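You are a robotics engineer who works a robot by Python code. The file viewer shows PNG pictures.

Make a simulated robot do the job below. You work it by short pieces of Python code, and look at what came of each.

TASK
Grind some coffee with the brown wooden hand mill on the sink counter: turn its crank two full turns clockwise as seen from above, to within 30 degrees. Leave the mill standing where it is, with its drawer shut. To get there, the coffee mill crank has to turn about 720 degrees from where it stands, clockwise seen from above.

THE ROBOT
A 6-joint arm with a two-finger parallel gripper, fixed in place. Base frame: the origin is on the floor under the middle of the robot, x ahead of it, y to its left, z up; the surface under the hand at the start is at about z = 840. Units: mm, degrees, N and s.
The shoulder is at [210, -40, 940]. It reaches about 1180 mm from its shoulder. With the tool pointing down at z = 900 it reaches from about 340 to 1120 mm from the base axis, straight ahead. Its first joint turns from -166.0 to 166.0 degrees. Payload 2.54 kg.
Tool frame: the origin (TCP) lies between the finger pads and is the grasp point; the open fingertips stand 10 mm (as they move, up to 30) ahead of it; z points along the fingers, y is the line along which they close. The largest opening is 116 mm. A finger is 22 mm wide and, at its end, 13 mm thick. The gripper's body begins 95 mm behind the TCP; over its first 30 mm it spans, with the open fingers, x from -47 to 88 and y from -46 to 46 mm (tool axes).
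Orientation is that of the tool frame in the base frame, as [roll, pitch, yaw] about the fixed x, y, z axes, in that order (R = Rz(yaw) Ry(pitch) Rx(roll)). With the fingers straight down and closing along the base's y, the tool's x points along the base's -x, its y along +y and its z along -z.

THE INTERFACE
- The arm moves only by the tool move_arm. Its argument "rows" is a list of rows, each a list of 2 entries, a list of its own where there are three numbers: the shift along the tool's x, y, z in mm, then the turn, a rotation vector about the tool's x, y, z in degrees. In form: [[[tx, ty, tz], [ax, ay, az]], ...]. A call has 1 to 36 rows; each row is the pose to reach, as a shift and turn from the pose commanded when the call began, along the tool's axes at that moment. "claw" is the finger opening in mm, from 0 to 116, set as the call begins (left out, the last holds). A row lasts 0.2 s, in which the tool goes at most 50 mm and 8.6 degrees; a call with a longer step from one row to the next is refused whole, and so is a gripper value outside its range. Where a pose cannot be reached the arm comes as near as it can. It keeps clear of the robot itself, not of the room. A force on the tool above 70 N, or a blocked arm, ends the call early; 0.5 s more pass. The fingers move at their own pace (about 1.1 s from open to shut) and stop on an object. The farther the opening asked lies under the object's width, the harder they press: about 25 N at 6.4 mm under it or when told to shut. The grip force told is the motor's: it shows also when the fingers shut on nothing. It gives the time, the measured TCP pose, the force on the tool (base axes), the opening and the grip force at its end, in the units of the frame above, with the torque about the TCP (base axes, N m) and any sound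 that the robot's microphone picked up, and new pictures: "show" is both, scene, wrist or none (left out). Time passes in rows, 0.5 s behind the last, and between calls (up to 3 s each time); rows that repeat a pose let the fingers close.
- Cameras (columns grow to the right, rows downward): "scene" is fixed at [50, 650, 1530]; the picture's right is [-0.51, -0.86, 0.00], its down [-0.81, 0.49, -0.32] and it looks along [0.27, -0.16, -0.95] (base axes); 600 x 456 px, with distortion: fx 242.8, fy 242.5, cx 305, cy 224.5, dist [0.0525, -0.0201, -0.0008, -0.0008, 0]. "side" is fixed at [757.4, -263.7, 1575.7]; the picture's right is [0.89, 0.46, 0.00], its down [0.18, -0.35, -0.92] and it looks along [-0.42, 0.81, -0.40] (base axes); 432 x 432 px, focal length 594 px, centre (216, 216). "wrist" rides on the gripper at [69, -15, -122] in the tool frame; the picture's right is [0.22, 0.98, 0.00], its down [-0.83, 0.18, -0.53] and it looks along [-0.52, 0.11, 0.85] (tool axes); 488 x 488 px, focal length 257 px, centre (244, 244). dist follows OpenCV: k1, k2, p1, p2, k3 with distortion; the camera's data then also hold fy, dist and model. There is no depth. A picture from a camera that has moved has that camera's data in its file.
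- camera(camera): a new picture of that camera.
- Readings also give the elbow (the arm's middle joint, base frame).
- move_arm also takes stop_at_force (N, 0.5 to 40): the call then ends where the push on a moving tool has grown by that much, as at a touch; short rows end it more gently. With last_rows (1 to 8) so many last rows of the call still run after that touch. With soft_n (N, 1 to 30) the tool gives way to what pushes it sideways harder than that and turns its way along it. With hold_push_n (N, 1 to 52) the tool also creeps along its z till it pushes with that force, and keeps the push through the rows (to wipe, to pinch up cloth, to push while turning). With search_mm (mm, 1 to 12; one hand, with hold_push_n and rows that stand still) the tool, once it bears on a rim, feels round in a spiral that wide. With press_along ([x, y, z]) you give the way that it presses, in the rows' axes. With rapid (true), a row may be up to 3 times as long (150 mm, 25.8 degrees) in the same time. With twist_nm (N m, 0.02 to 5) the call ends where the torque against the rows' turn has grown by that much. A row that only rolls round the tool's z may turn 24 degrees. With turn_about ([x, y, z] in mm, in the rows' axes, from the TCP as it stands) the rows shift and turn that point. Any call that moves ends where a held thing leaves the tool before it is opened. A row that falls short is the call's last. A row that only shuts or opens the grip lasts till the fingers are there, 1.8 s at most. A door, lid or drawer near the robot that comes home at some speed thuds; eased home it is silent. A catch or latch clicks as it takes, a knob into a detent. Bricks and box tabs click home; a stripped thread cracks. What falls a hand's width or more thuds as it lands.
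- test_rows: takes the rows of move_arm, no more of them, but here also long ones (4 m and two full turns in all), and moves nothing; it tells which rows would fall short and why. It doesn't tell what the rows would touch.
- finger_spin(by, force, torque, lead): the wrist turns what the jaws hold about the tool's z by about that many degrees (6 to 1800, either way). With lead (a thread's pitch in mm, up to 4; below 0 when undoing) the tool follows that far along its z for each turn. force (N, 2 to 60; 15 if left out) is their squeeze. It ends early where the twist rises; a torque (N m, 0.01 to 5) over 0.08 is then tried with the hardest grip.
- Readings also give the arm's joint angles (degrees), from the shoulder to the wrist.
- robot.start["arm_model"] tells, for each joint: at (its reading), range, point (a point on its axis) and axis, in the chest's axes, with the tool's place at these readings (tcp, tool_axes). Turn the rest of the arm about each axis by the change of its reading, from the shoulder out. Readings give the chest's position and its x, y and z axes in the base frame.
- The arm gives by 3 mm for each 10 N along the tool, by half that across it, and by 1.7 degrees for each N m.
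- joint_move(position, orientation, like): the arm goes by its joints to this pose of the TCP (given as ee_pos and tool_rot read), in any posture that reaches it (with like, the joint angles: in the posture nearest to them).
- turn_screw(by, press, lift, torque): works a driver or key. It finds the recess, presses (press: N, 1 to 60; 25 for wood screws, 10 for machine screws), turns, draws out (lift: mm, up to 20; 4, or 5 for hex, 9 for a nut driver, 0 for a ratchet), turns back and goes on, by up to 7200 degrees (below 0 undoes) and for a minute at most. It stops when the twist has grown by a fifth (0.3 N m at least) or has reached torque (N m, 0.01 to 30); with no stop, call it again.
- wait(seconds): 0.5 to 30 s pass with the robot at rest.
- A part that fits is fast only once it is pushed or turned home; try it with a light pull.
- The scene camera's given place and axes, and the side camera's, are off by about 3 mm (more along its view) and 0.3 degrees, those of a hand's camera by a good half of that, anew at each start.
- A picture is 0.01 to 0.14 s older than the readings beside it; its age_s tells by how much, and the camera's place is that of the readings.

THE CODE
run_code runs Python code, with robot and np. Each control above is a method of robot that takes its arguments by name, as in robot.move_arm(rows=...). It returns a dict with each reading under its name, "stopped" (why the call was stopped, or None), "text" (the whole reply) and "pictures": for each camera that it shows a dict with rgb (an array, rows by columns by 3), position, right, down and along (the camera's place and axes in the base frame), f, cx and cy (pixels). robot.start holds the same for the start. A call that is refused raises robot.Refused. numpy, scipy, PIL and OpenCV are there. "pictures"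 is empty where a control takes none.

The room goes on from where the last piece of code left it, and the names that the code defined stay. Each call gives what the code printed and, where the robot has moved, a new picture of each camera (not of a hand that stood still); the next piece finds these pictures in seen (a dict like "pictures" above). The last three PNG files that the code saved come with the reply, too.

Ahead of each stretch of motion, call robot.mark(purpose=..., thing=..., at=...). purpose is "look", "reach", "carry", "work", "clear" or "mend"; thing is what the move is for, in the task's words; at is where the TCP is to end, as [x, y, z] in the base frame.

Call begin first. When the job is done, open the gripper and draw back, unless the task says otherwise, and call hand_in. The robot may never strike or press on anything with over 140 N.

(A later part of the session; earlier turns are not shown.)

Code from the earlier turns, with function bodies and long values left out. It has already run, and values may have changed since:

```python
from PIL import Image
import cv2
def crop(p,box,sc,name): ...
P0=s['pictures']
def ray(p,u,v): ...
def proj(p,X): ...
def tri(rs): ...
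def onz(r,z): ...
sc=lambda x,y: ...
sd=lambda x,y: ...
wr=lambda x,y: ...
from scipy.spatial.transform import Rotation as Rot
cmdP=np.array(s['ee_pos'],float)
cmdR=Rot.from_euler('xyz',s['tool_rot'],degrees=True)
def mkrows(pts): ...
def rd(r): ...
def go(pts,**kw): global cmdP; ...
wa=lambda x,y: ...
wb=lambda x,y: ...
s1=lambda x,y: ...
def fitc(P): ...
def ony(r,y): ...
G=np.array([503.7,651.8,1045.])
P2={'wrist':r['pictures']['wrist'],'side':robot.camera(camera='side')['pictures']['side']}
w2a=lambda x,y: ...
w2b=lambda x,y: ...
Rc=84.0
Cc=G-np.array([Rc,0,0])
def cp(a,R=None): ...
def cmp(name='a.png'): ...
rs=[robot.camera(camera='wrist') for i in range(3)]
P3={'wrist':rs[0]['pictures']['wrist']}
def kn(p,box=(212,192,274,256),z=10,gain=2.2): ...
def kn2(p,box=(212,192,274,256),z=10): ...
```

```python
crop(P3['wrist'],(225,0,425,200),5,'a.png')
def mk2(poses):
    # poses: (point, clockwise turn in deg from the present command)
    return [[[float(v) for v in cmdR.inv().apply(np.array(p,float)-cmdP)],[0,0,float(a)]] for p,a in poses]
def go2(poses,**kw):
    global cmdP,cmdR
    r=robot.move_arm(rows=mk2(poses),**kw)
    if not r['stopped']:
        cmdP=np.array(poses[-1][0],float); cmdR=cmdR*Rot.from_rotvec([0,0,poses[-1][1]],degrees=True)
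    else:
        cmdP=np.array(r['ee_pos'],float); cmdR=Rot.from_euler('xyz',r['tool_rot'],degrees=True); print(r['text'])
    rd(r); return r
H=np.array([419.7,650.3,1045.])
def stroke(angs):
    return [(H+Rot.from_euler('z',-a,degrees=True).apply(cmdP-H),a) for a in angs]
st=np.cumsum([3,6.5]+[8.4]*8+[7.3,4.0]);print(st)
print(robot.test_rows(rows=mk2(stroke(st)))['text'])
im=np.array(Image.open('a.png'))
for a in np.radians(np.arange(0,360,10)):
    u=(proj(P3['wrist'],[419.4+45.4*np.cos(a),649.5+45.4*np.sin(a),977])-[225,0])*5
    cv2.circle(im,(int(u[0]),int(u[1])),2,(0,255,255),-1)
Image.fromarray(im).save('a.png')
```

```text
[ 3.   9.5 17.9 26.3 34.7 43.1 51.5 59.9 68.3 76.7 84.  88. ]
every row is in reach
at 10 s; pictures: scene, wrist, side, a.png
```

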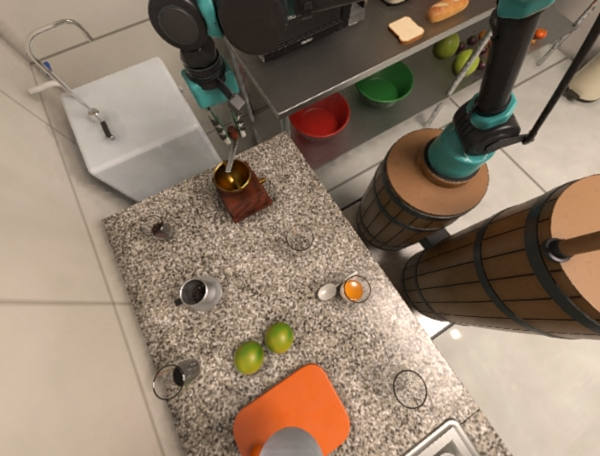

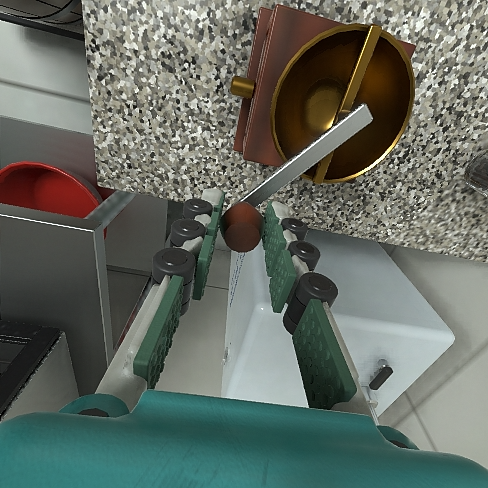

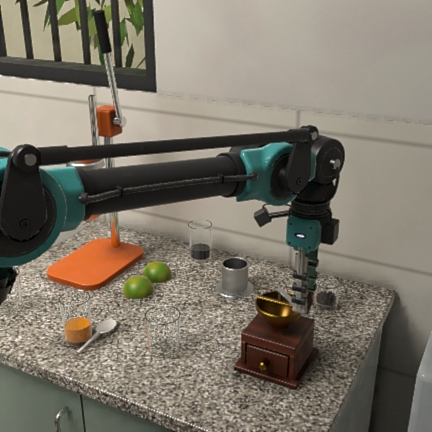

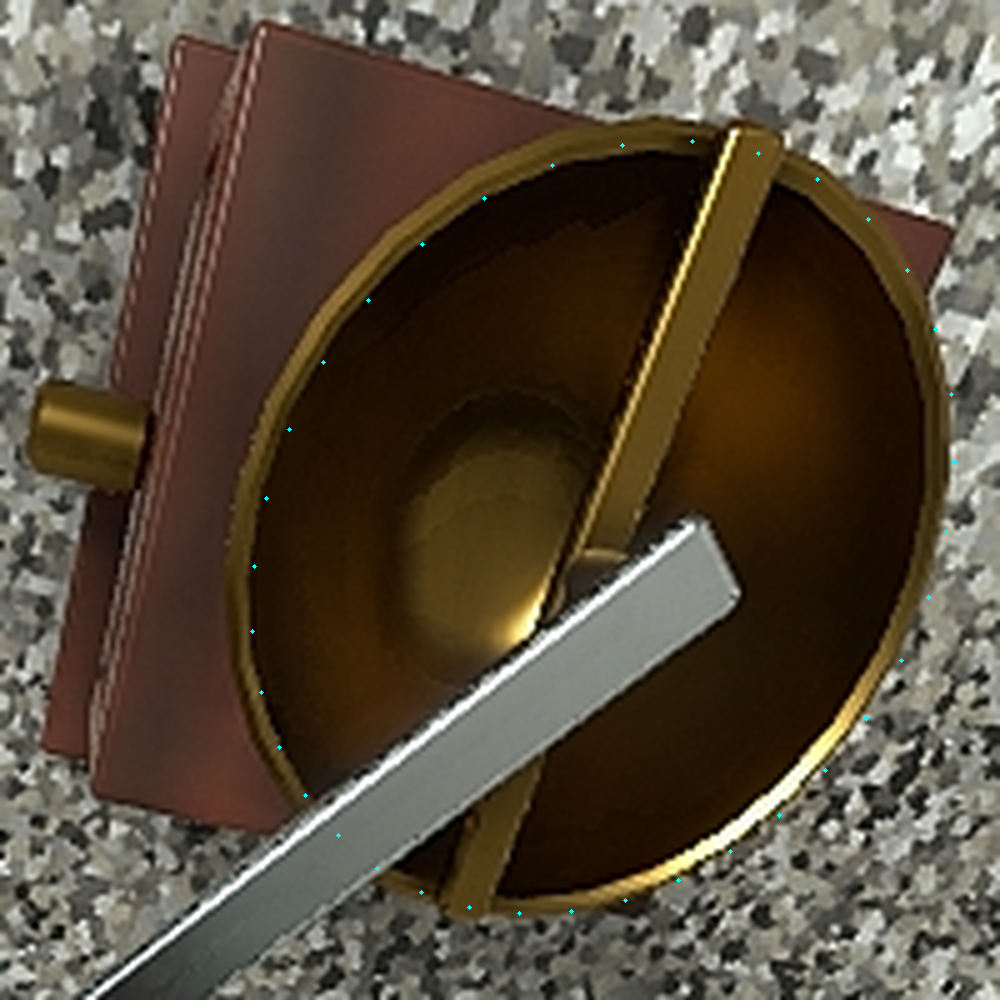

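```python
poses=stroke(st)
robot.mark(purpose='work',thing='coffee mill crank',at=[float(v) for v in poses[-1][0]])
r=go2(poses); print(cmdP)
ps=cmp()
P4={'wrist':robot.camera(camera='wrist')['pictures']['wrist']}
Image.fromarray(np.hstack([kn(P3['wrist']),kn(P4['wrist'])])).save('b.png')
def rimov(p,name='c.png',box=(170,0,425,270),z=4):
    crop(p,box,z,name); im=np.array(Image.open(name))
    for a in np.radians(np.arange(0,360,10)):
        u=(proj(p,[419.4+45.4*np.cos(a),649.5+45.4*np.sin(a),977])-box[:2])*z
        cv2.circle(im,(int(u[0]),int(u[1])),2,(0,255,255),-1)
    Image.fromarray(im).save(name)
rimov(P4['wrist'])
```

```text
{'stopped': None, 'clock': 12.8, 'ee_pos': [369.2, 583.5, 1045.8], 'tool_rot': [179.7, 0.0, 91.9], 'wrist_force': [2.8, -1.1, 0.2], 'torque': [0.0, -0.1, -0.13], 'opening': 27.4, 'gripper_force': 14.6, 'joint angles': [-75.8, 19.9, 0.0, 99.6, -0.3, 89.8, 163.8], "joints allow a turn about the tool's z of": [0.0, -330.0]}
[ 369.48352231  584.15944594 1045.        ]
mill front shift px -0.5 0.0 0.95
at 13 s; pictures: scene, wrist, side, a.png, b.png, c.png
```

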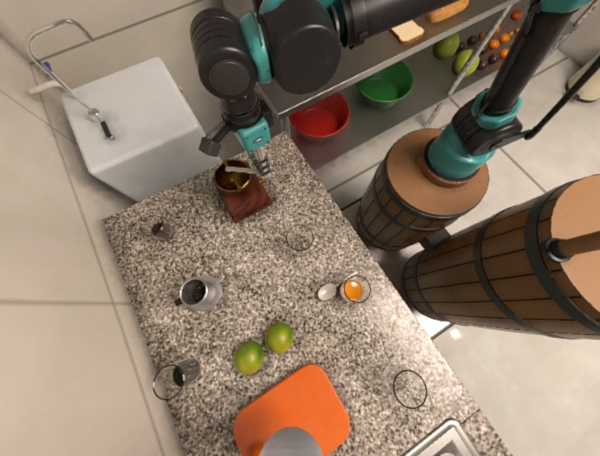

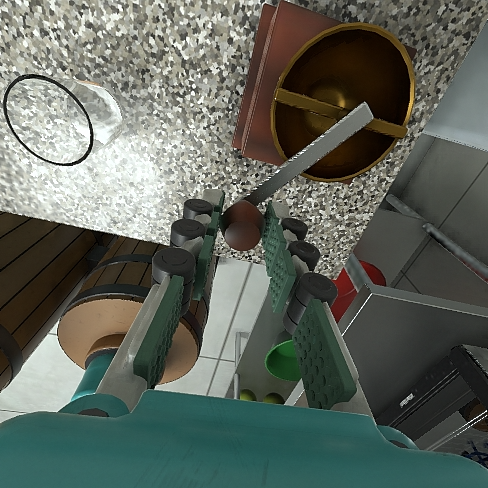

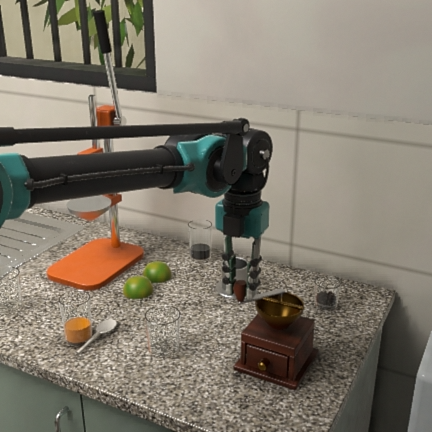

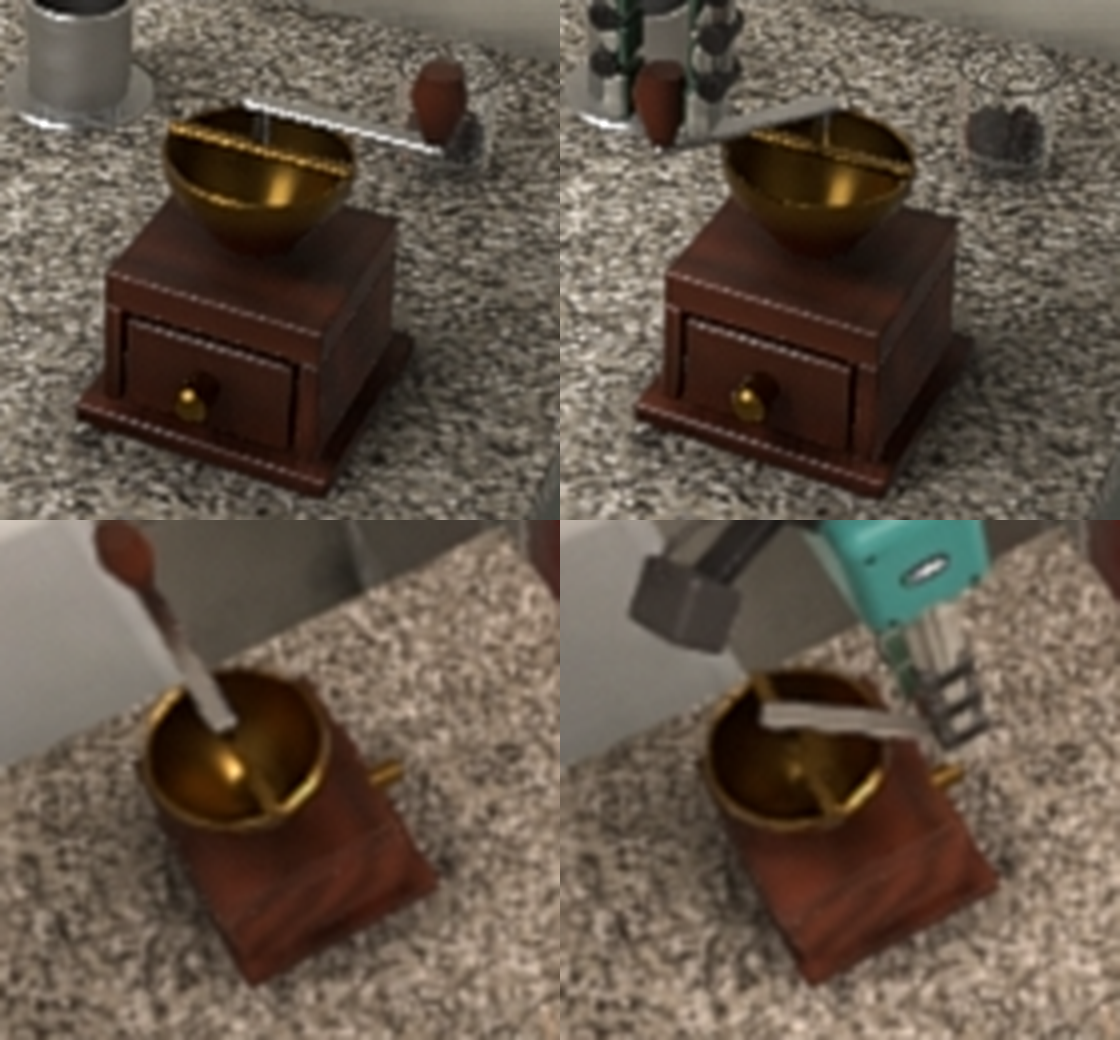

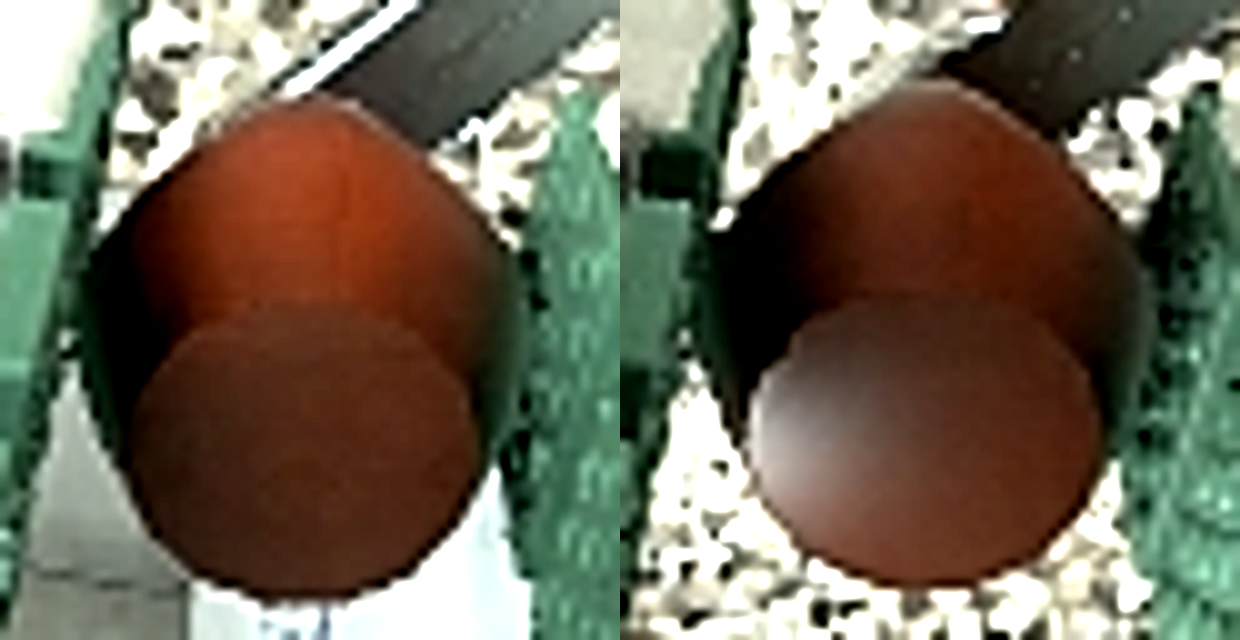

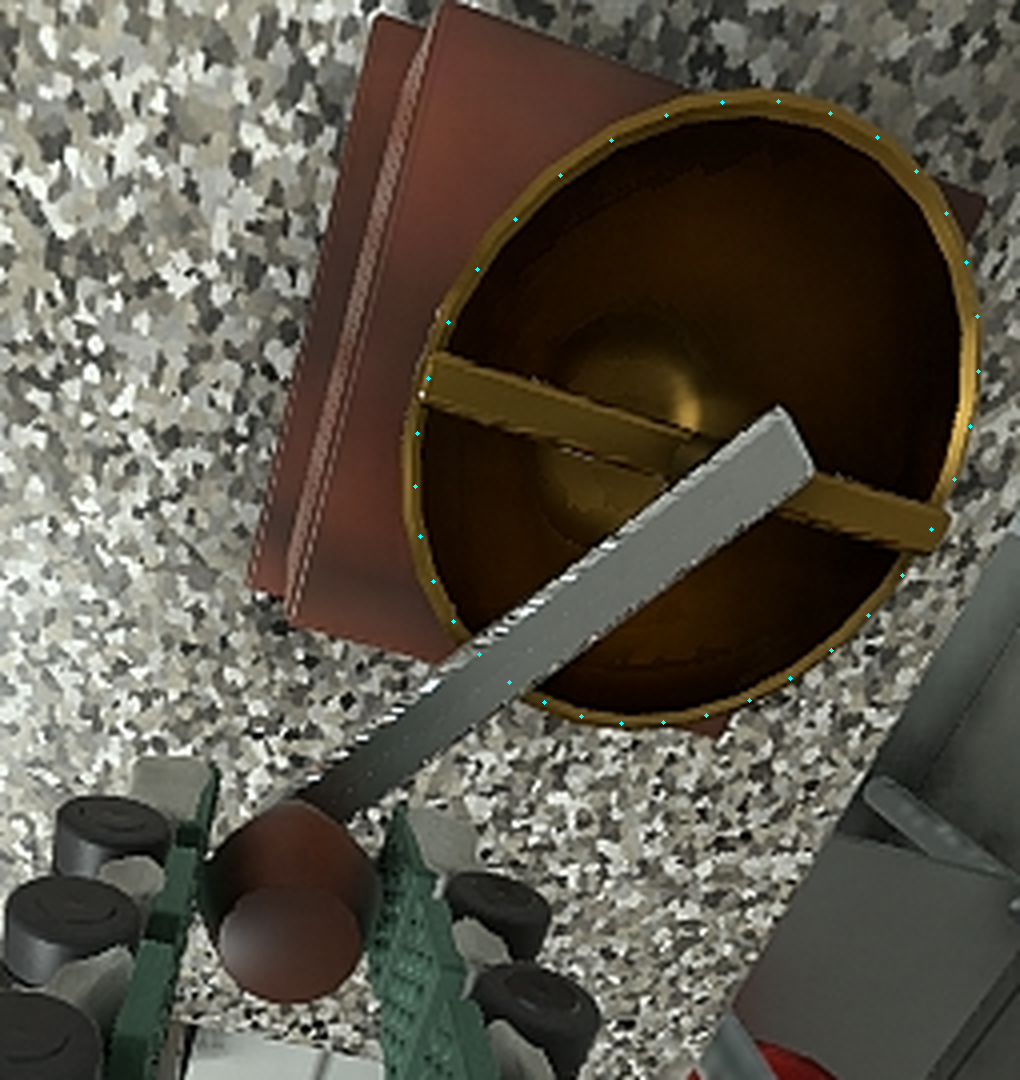

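```python
th=126.7
K=H+84*np.array([np.cos(np.radians(th)),-np.sin(np.radians(th)),0])
un=-np.cumsum([0,12]+[23.8]*12+[17,7.4]);print(un)
poses=[(cmdP.copy(),a) for a in un[:-1]]+[(K,un[-1])]
t=robot.test_rows(rows=mk2(poses))['text'];print(t)
if t.startswith('every row'):
    robot.mark(purpose='reach',thing='coffee mill crank knob (new grip, wrist wound back)',at=[float(v) for v in K])
    r=go2(poses,claw=44)
    P5={'wrist':robot.camera(camera='wrist')['pictures']['wrist']}
    Image.fromarray(np.hstack([kn(P2['wrist']),kn(P5['wrist'])])).save('b.png')
    rimov(P5['wrist']); ps=cmp()
```

```text
[  -0.   -12.   -35.8  -59.6  -83.4 -107.2 -131.  -154.8 -178.6 -202.4
 -226.2 -250.  -273.8 -297.6 -314.6 -322. ]
every row is in reach
{'stopped': None, 'clock': 17.1, 'ee_pos': [368.5, 581.2, 1046.5], 'tool_rot': [-180.0, 0.1, 53.9], 'wrist_force': [-0.4, -1.1, -0.7], 'torque': [-0.02, 0.01, 0.0], 'opening': 44.5, 'gripper_force': 0.0, 'joint angles': [-75.6, 19.8, 0.0, 99.6, 0.0, 89.9, -158.3], "joints allow a turn about the tool's z of": [330.0, -10.0]}
mill front shift px -0.5 0.0 0.94
at 17 s; pictures: scene, wrist, side, b.png, c.png, a.png
```

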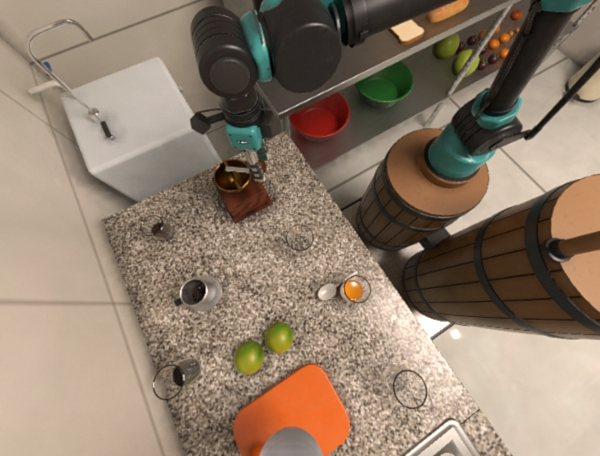

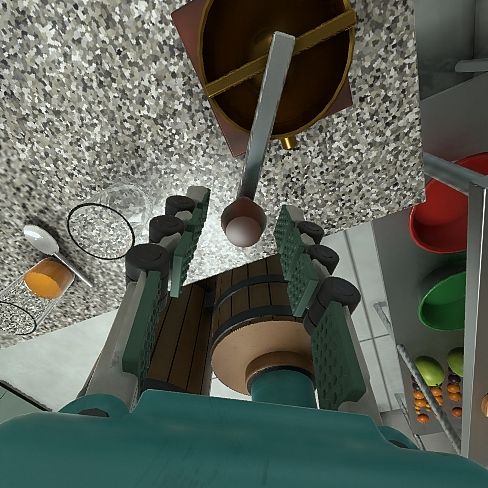

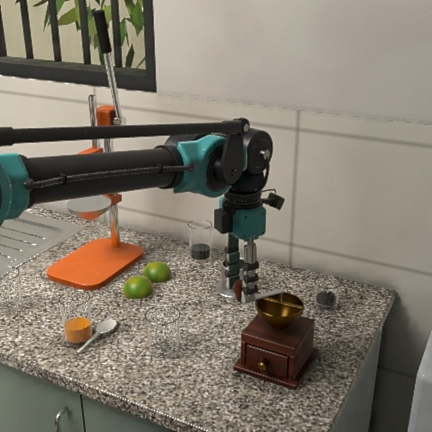

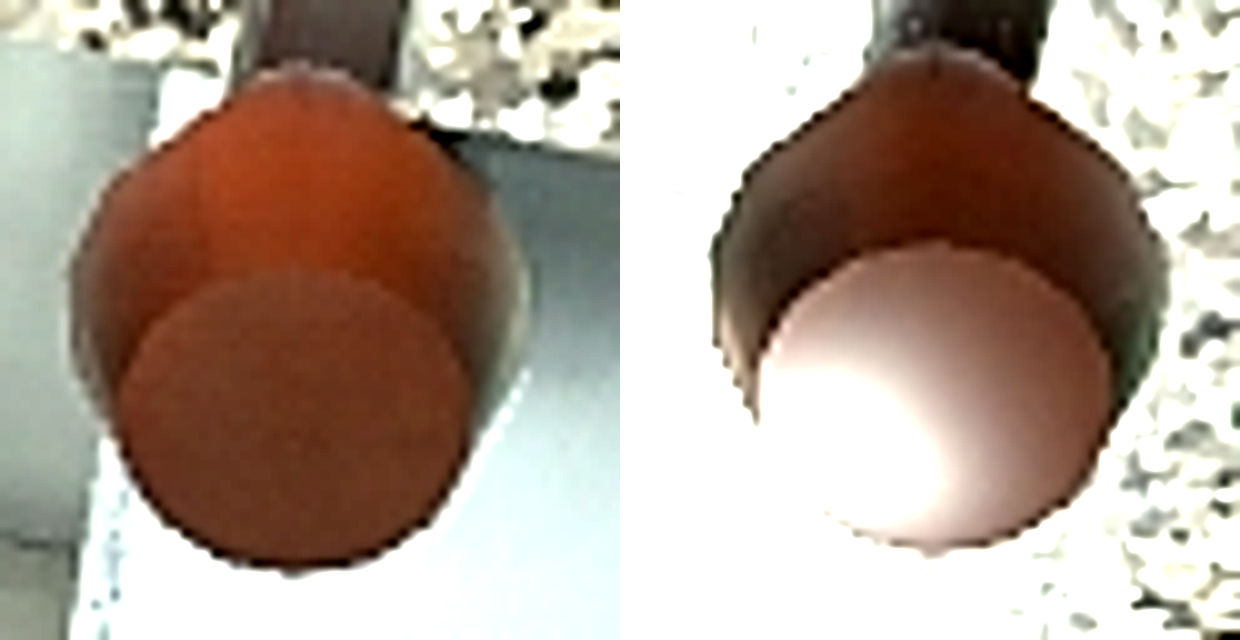

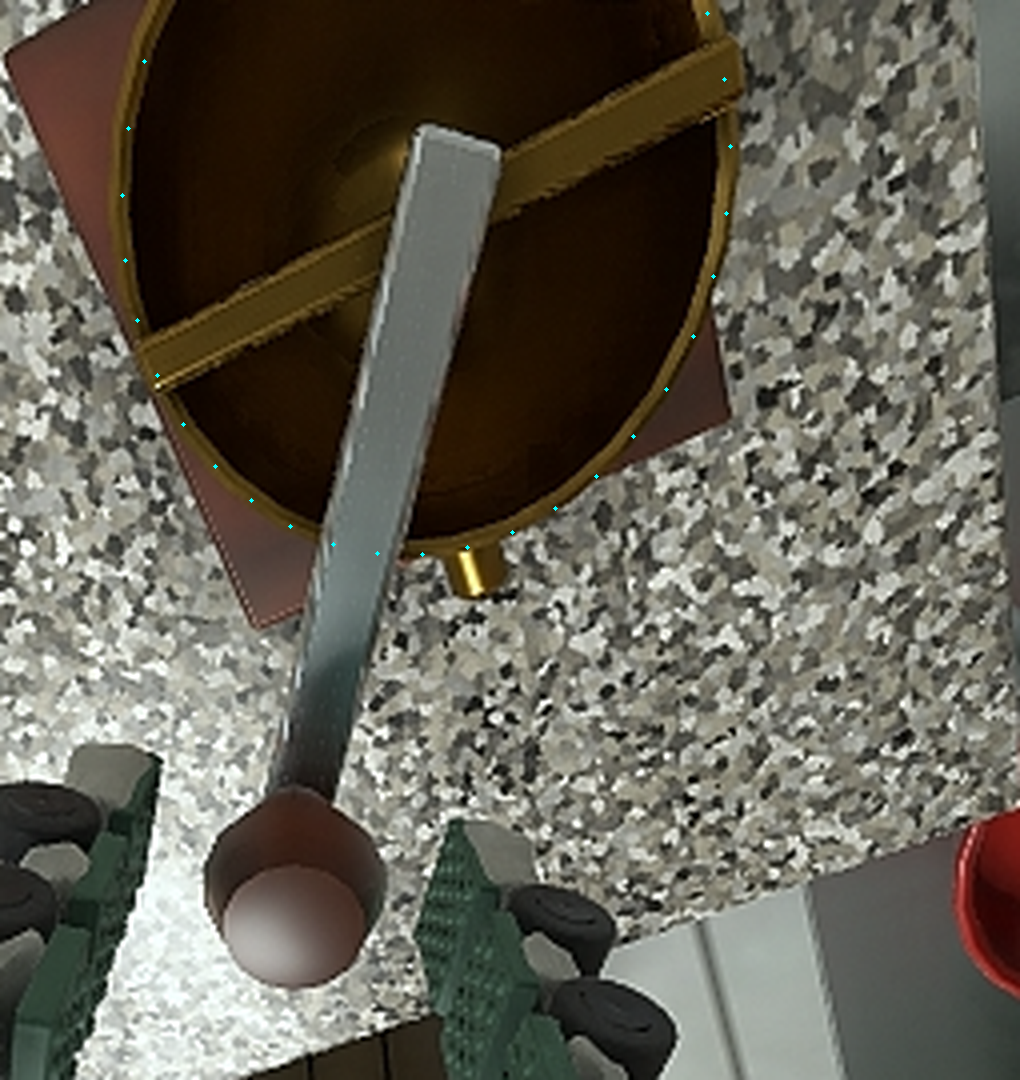

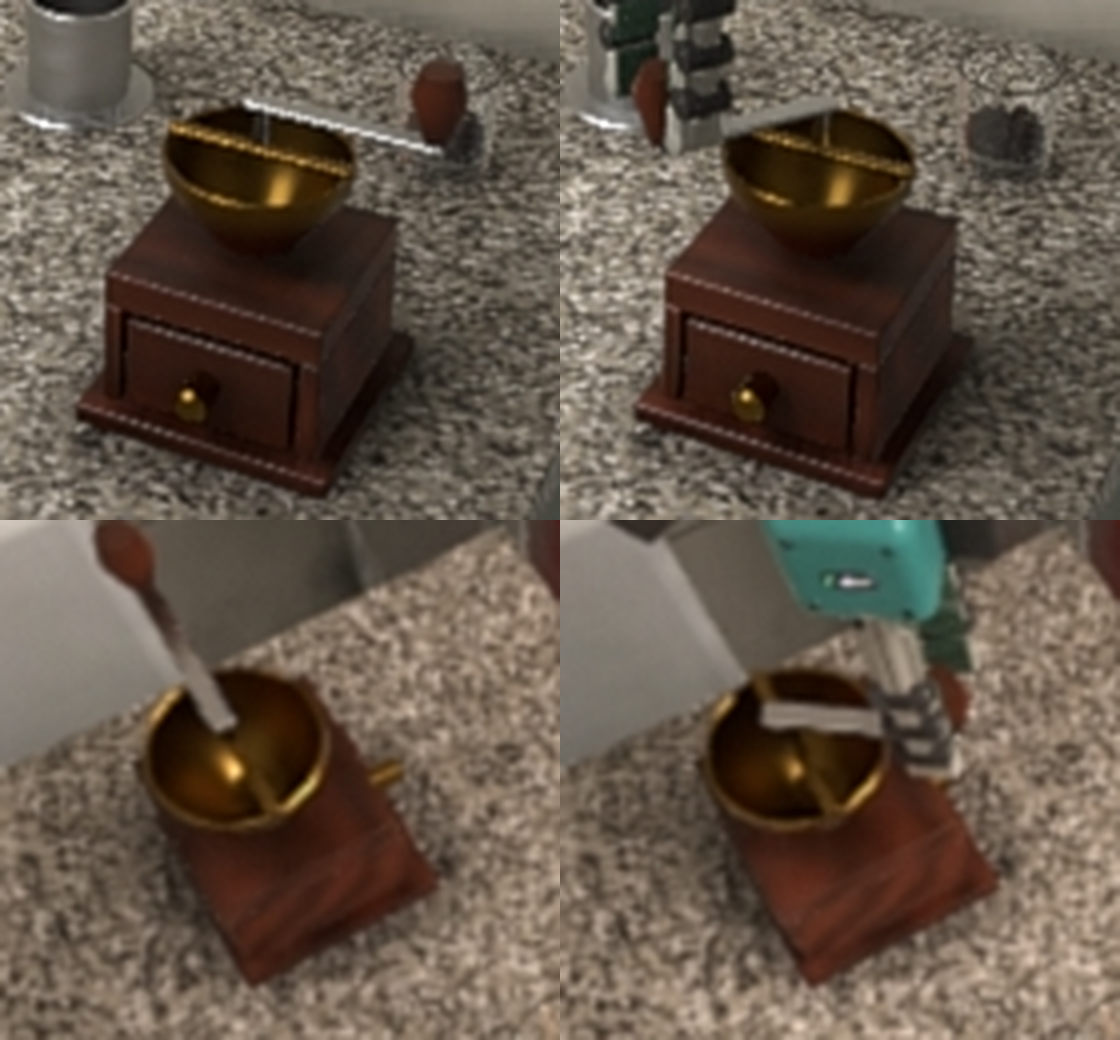

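```python
H=np.array([419.9,650.6,1045.])
st=np.cumsum([4.3]+[8.55]*34+[5.0])
poses=stroke(st)
t=robot.test_rows(rows=mk2(poses))['text'];print(t)
if t.startswith('every row'):
    r=go2([(cmdP.copy(),0)],claw=22)
    if 24<r['opening']<30:
        robot.mark(purpose='work',thing='coffee mill crank',at=[float(v) for v in poses[-1][0]])
        r=go2(poses); print(cmdP)
    P6={'wrist':robot.camera(camera='wrist')['pictures']['wrist']}
    Image.fromarray(np.hstack([kn(P5['wrist']),kn(P6['wrist'])])).save('b.png')
    rimov(P6['wrist']); ps=cmp()
```

```text
every row is in reach
{'stopped': None, 'clock': 17.9, 'ee_pos': [368.6, 581.5, 1047.0], 'tool_rot': [-180.0, 0.2, 53.9], 'wrist_force': [1.2, 3.4, 3.2], 'mean force': [0.33, 0.12, 0.29], 'torque': [0.07, -0.02, 0.03], 'opening': 27.5, 'gripper_force': 16.7, 'joint angles': [-75.6, 19.8, 0.0, 99.5, 0.0, 90.0, -158.3], "joints allow a turn about the tool's z of": [330.0, -10.0]}
{'stopped': None, 'clock': 25.5, 'ee_pos': [454.0, 572.8, 1046.8], 'tool_rot': [179.8, -0.1, 113.9], 'wrist_force': [1.7, 1.2, -0.4], 'torque': [0.02, -0.04, -0.19], 'opening': 27.2, 'gripper_force': 16.9, 'joint angles': [-68.3, 21.9, 0.0, 98.7, 0.0, 89.7, 134.5], "joints allow a turn about the tool's z of": [30.0, -300.0]}
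[ 453.28562984  573.12729889 1045.        ]
mill front shift px -0.5 0.0 0.96
at 26 s; pictures: scene, wrist, side, b.png, c.png, a.png
```

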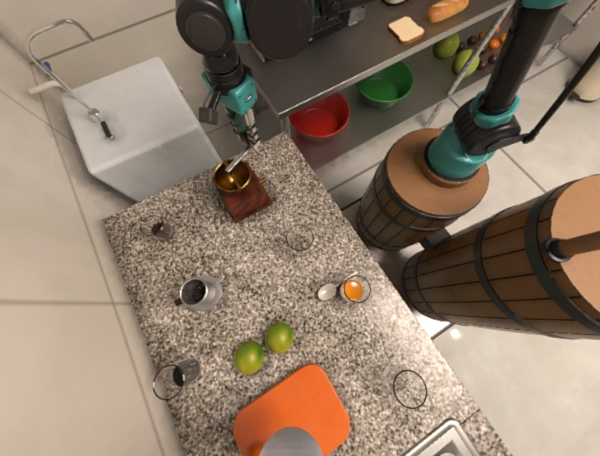

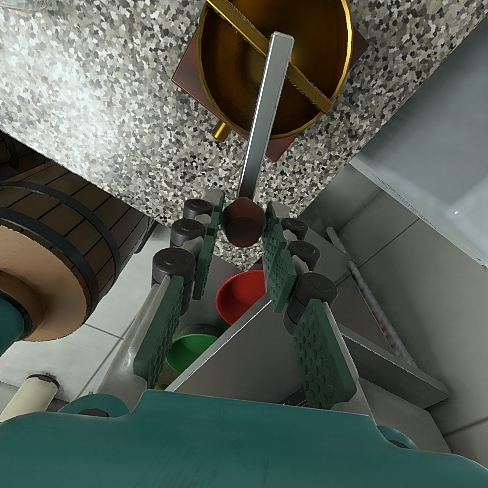

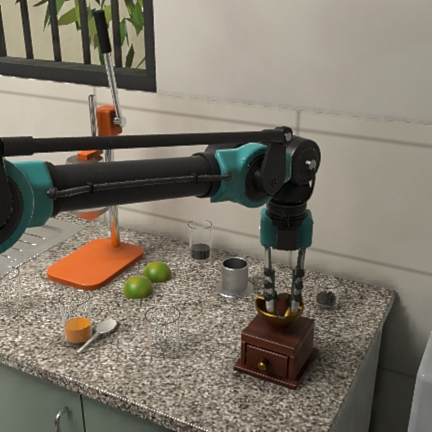

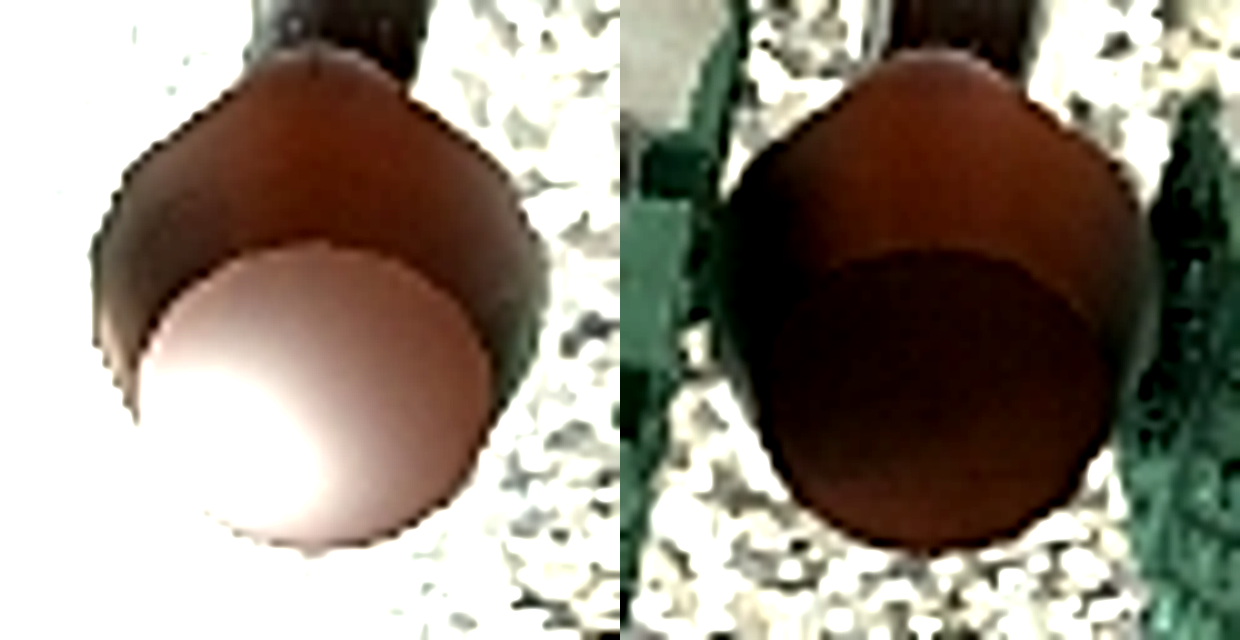

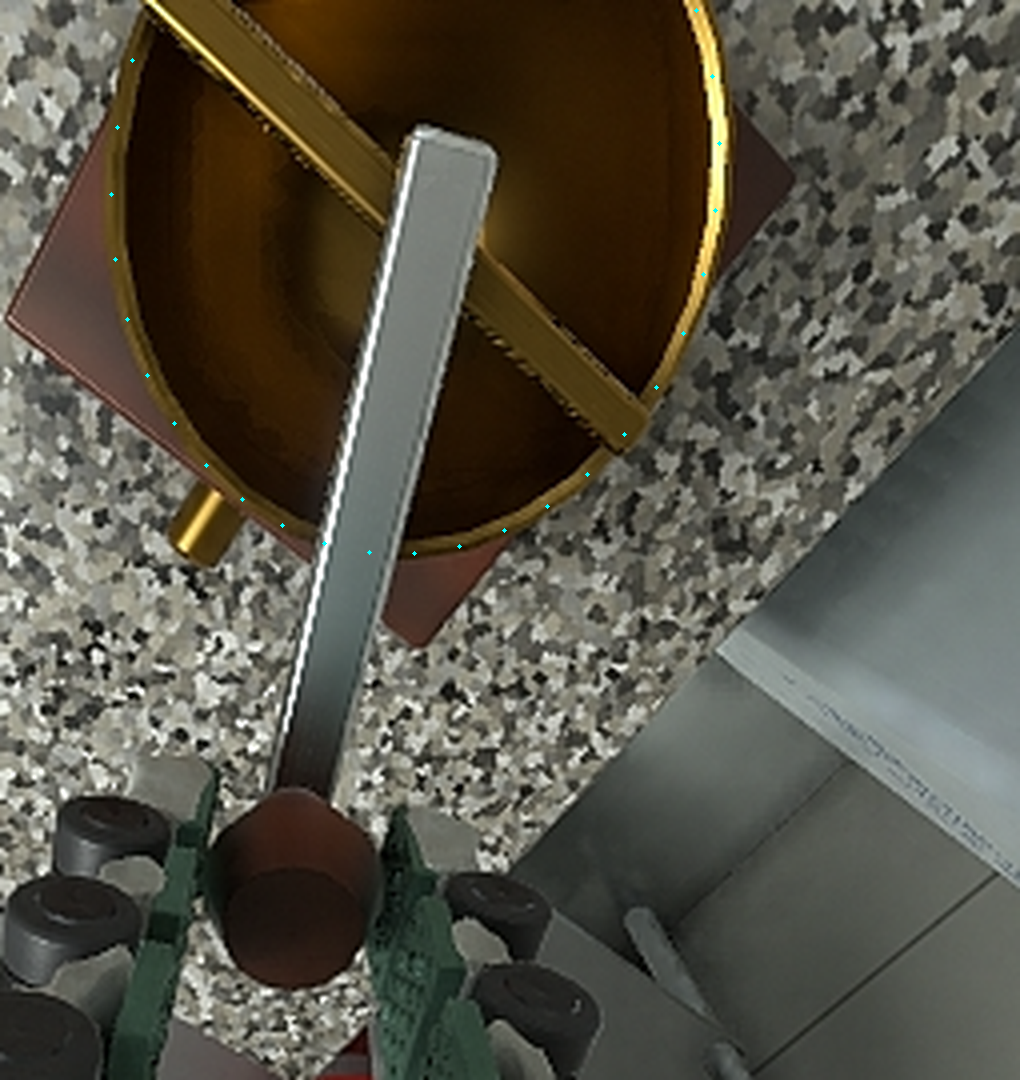

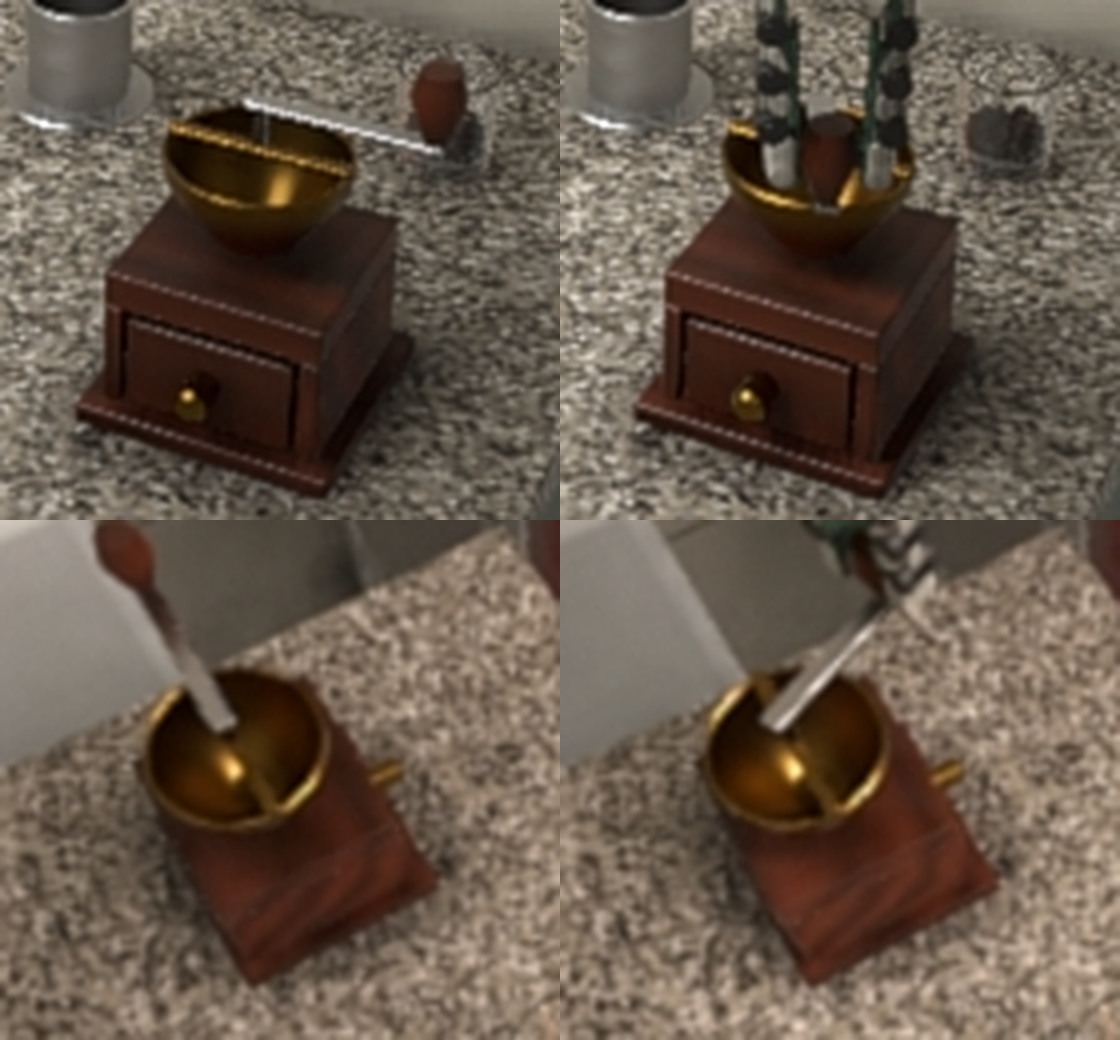

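```python
un=-np.cumsum([0,12]+[23.8]*10+[21,9]);print(un)
poses=[(cmdP.copy(),a) for a in un]
t=robot.test_rows(rows=mk2(poses))['text'];print(t)
if t.startswith('every row'):
    robot.mark(purpose='reach',thing='coffee mill crank knob (new grip, wrist wound back)',at=[float(v) for v in cmdP])
    r=go2(poses,claw=44)
    P7={'wrist':robot.camera(camera='wrist')['pictures']['wrist']}
    Image.fromarray(np.hstack([kn(P6['wrist']),kn(P7['wrist'])])).save('b.png')
```

```text
[  -0.   -12.   -35.8  -59.6  -83.4 -107.2 -131.  -154.8 -178.6 -202.4
 -226.2 -250.  -271.  -280. ]
every row is in reach
{'stopped': None, 'clock': 29.3, 'ee_pos': [453.6, 572.7, 1046.8], 'tool_rot': [-179.9, -0.1, 34.2], 'wrist_force': [0.1, -1.0, 0.5], 'torque': [-0.01, -0.01, -0.01], 'opening': 44.3, 'gripper_force': 0.0, 'joint angles': [-68.3, 21.9, 0.0, 98.7, 0.0, 89.8, -145.8], "joints allow a turn about the tool's z of": [310.0, -20.0]}
at 29 s; pictures: scene, wrist, side, b.png
```

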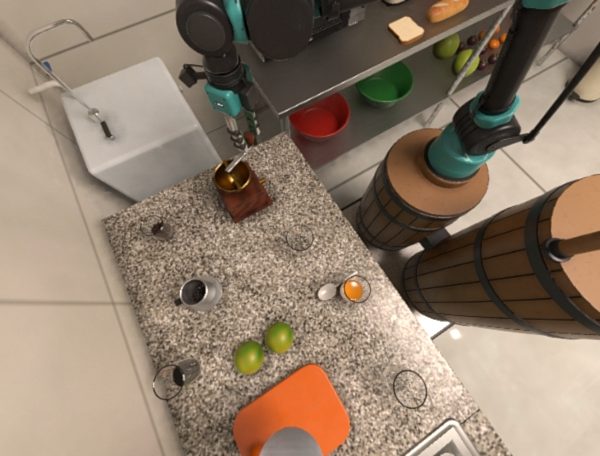

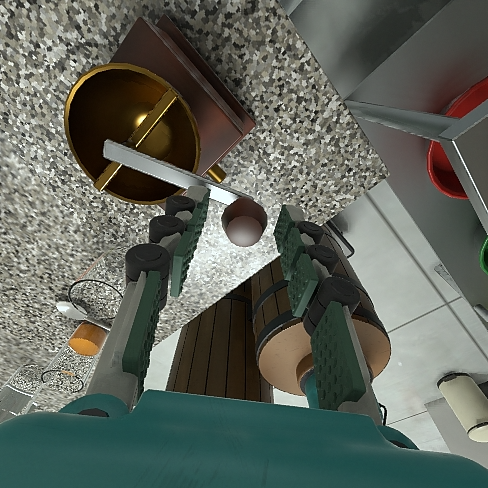

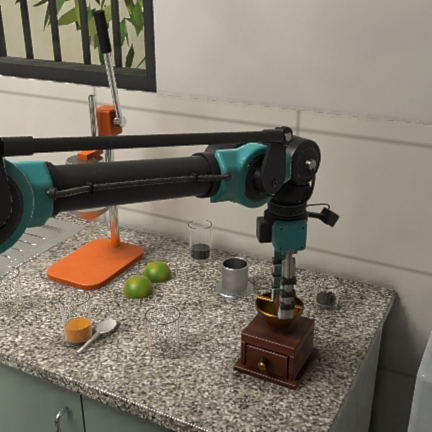

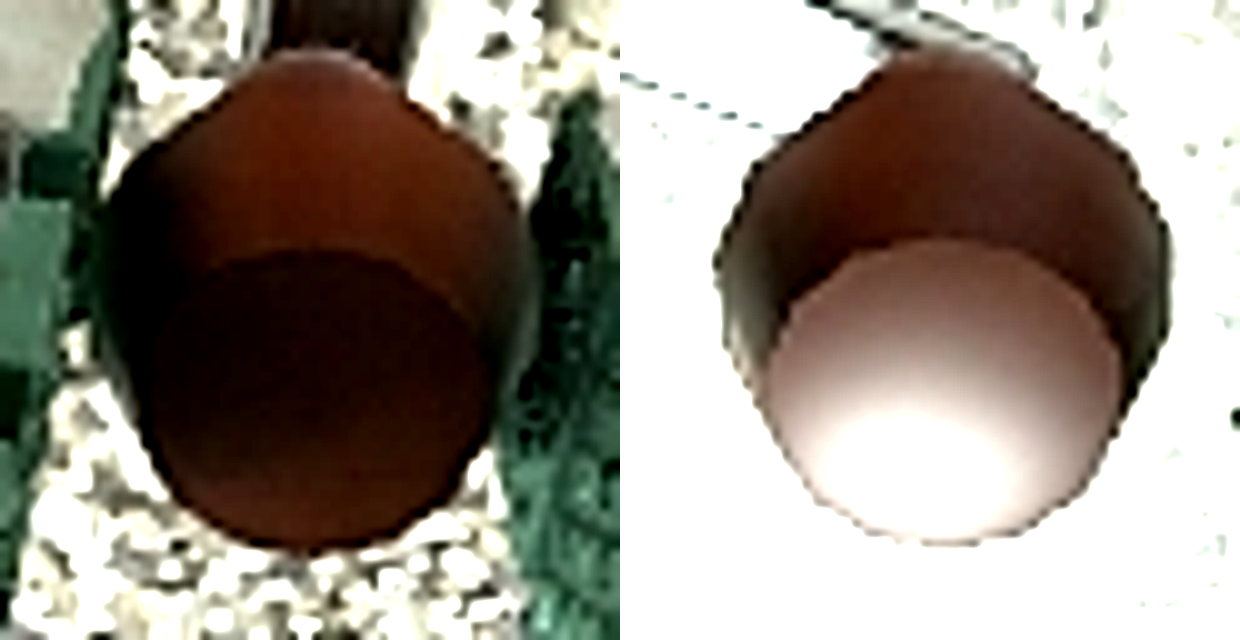

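```python
st=np.cumsum([4.0]+[8.5]*33+[6.6,3.2]);print(st[-1])
poses=stroke(st)
t=robot.test_rows(rows=mk2(poses))['text'];print(t)
if t.startswith('every row'):
    r=go2([(cmdP.copy(),0)],claw=22)
    if 24<r['opening']<30:
        robot.mark(purpose='work',thing='coffee mill crank',at=[float(v) for v in poses[-1][0]])
        r=go2(poses); print(cmdP)
    ps=cmp()
```

```text
294.3
every row is in reach
{'stopped': None, 'clock': 30.3, 'ee_pos': [454.1, 572.5, 1047.2], 'tool_rot': [-180.0, -0.1, 34.1], 'wrist_force': [2.3, -1.1, 1.7], 'mean force': [0.3, -0.55, 0.15], 'torque': [0.09, 0.06, 0.03], 'opening': 27.3, 'gripper_force': 16.5, 'joint angles': [-68.3, 21.9, 0.0, 98.7, 0.0, 89.9, -145.7], "joints allow a turn about the tool's z of": [310.0, -20.0]}
{'stopped': None, 'clock': 37.9, 'ee_pos': [505.4, 648.3, 1046.7], 'tool_rot': [179.9, 0.0, 99.6], 'wrist_force': [4.4, 0.6, -0.4], 'torque': [0.07, -0.17, 0.07], 'opening': 27.3, 'gripper_force': 16.6, 'joint angles': [-66.8, 34.5, 0.0, 91.9, -0.2, 89.9, 147.3], "joints allow a turn about the tool's z of": [20.0, -320.0]}
[ 504.24753969  649.14664352 1045.        ]
mill front shift px -4.0 0.75 0.68
at 38 s; pictures: scene, wrist, side, a.png
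```

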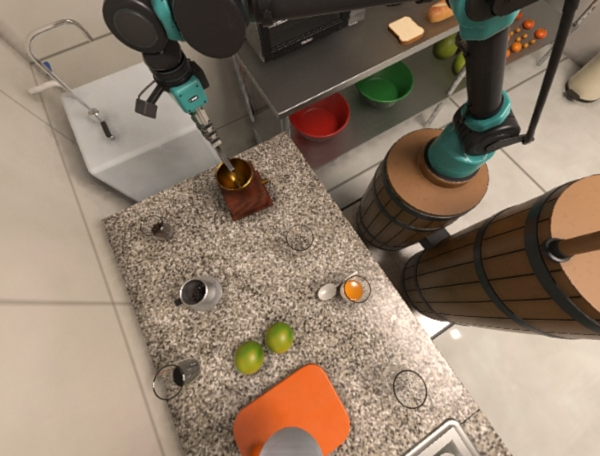

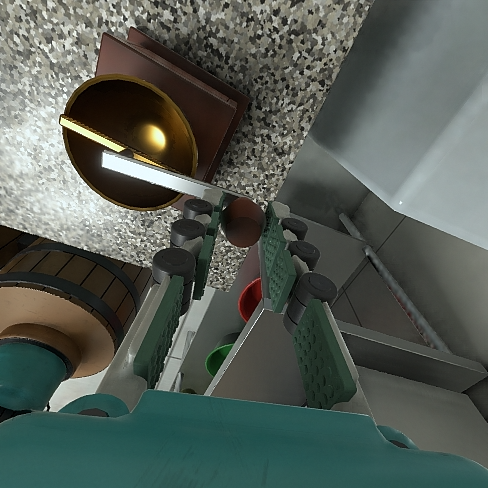

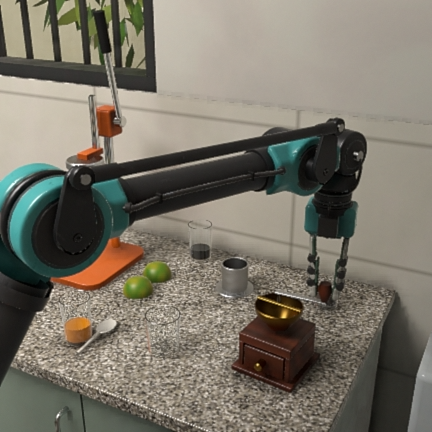

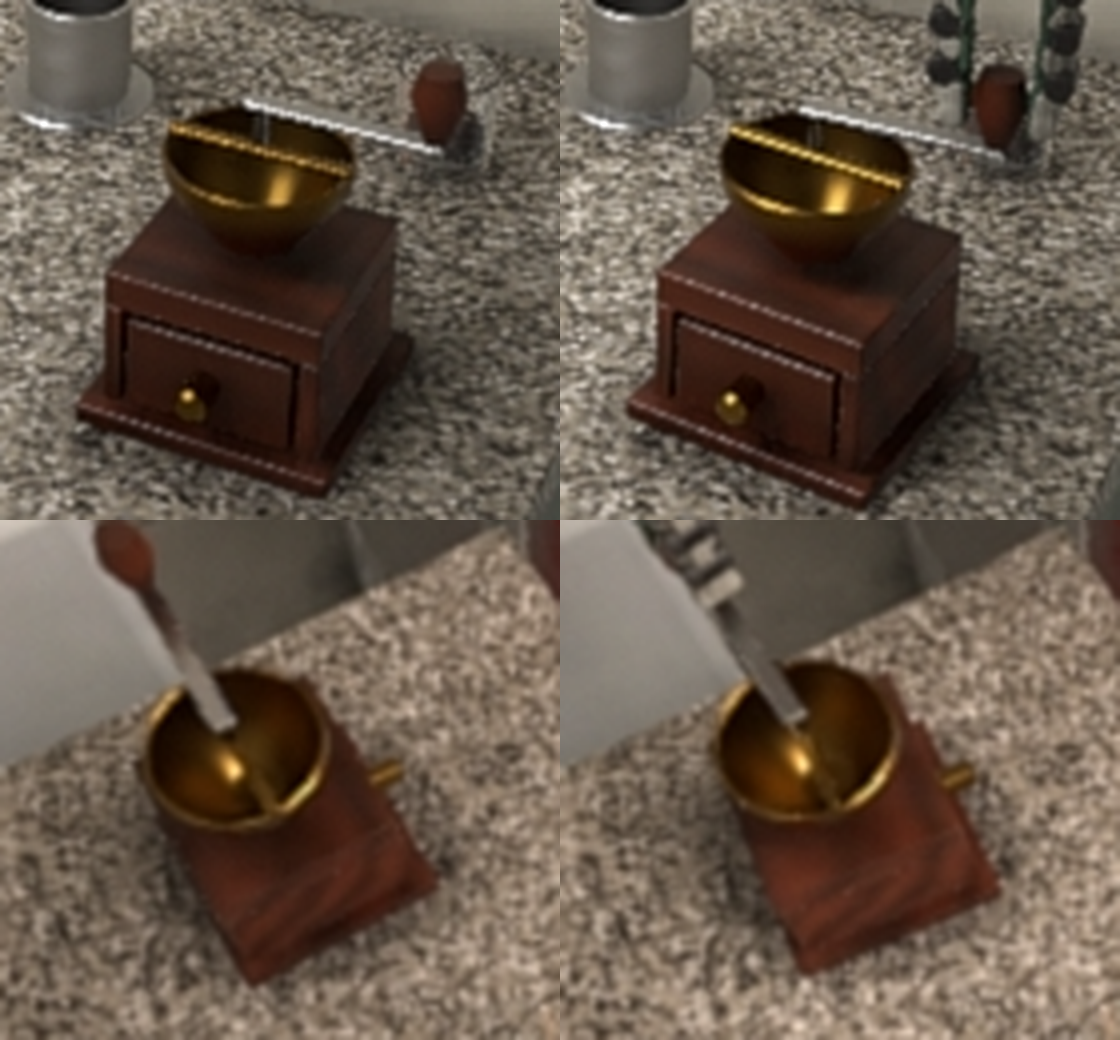

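```python
P8=dict(seen)
crop(P8['wrist'],(50,15,270,255),5,'a.png')
crop(P8['side'],(225,265,355,395),7,'b.png')
```

```text
at 38 s; pictures: a.png, b.png
```

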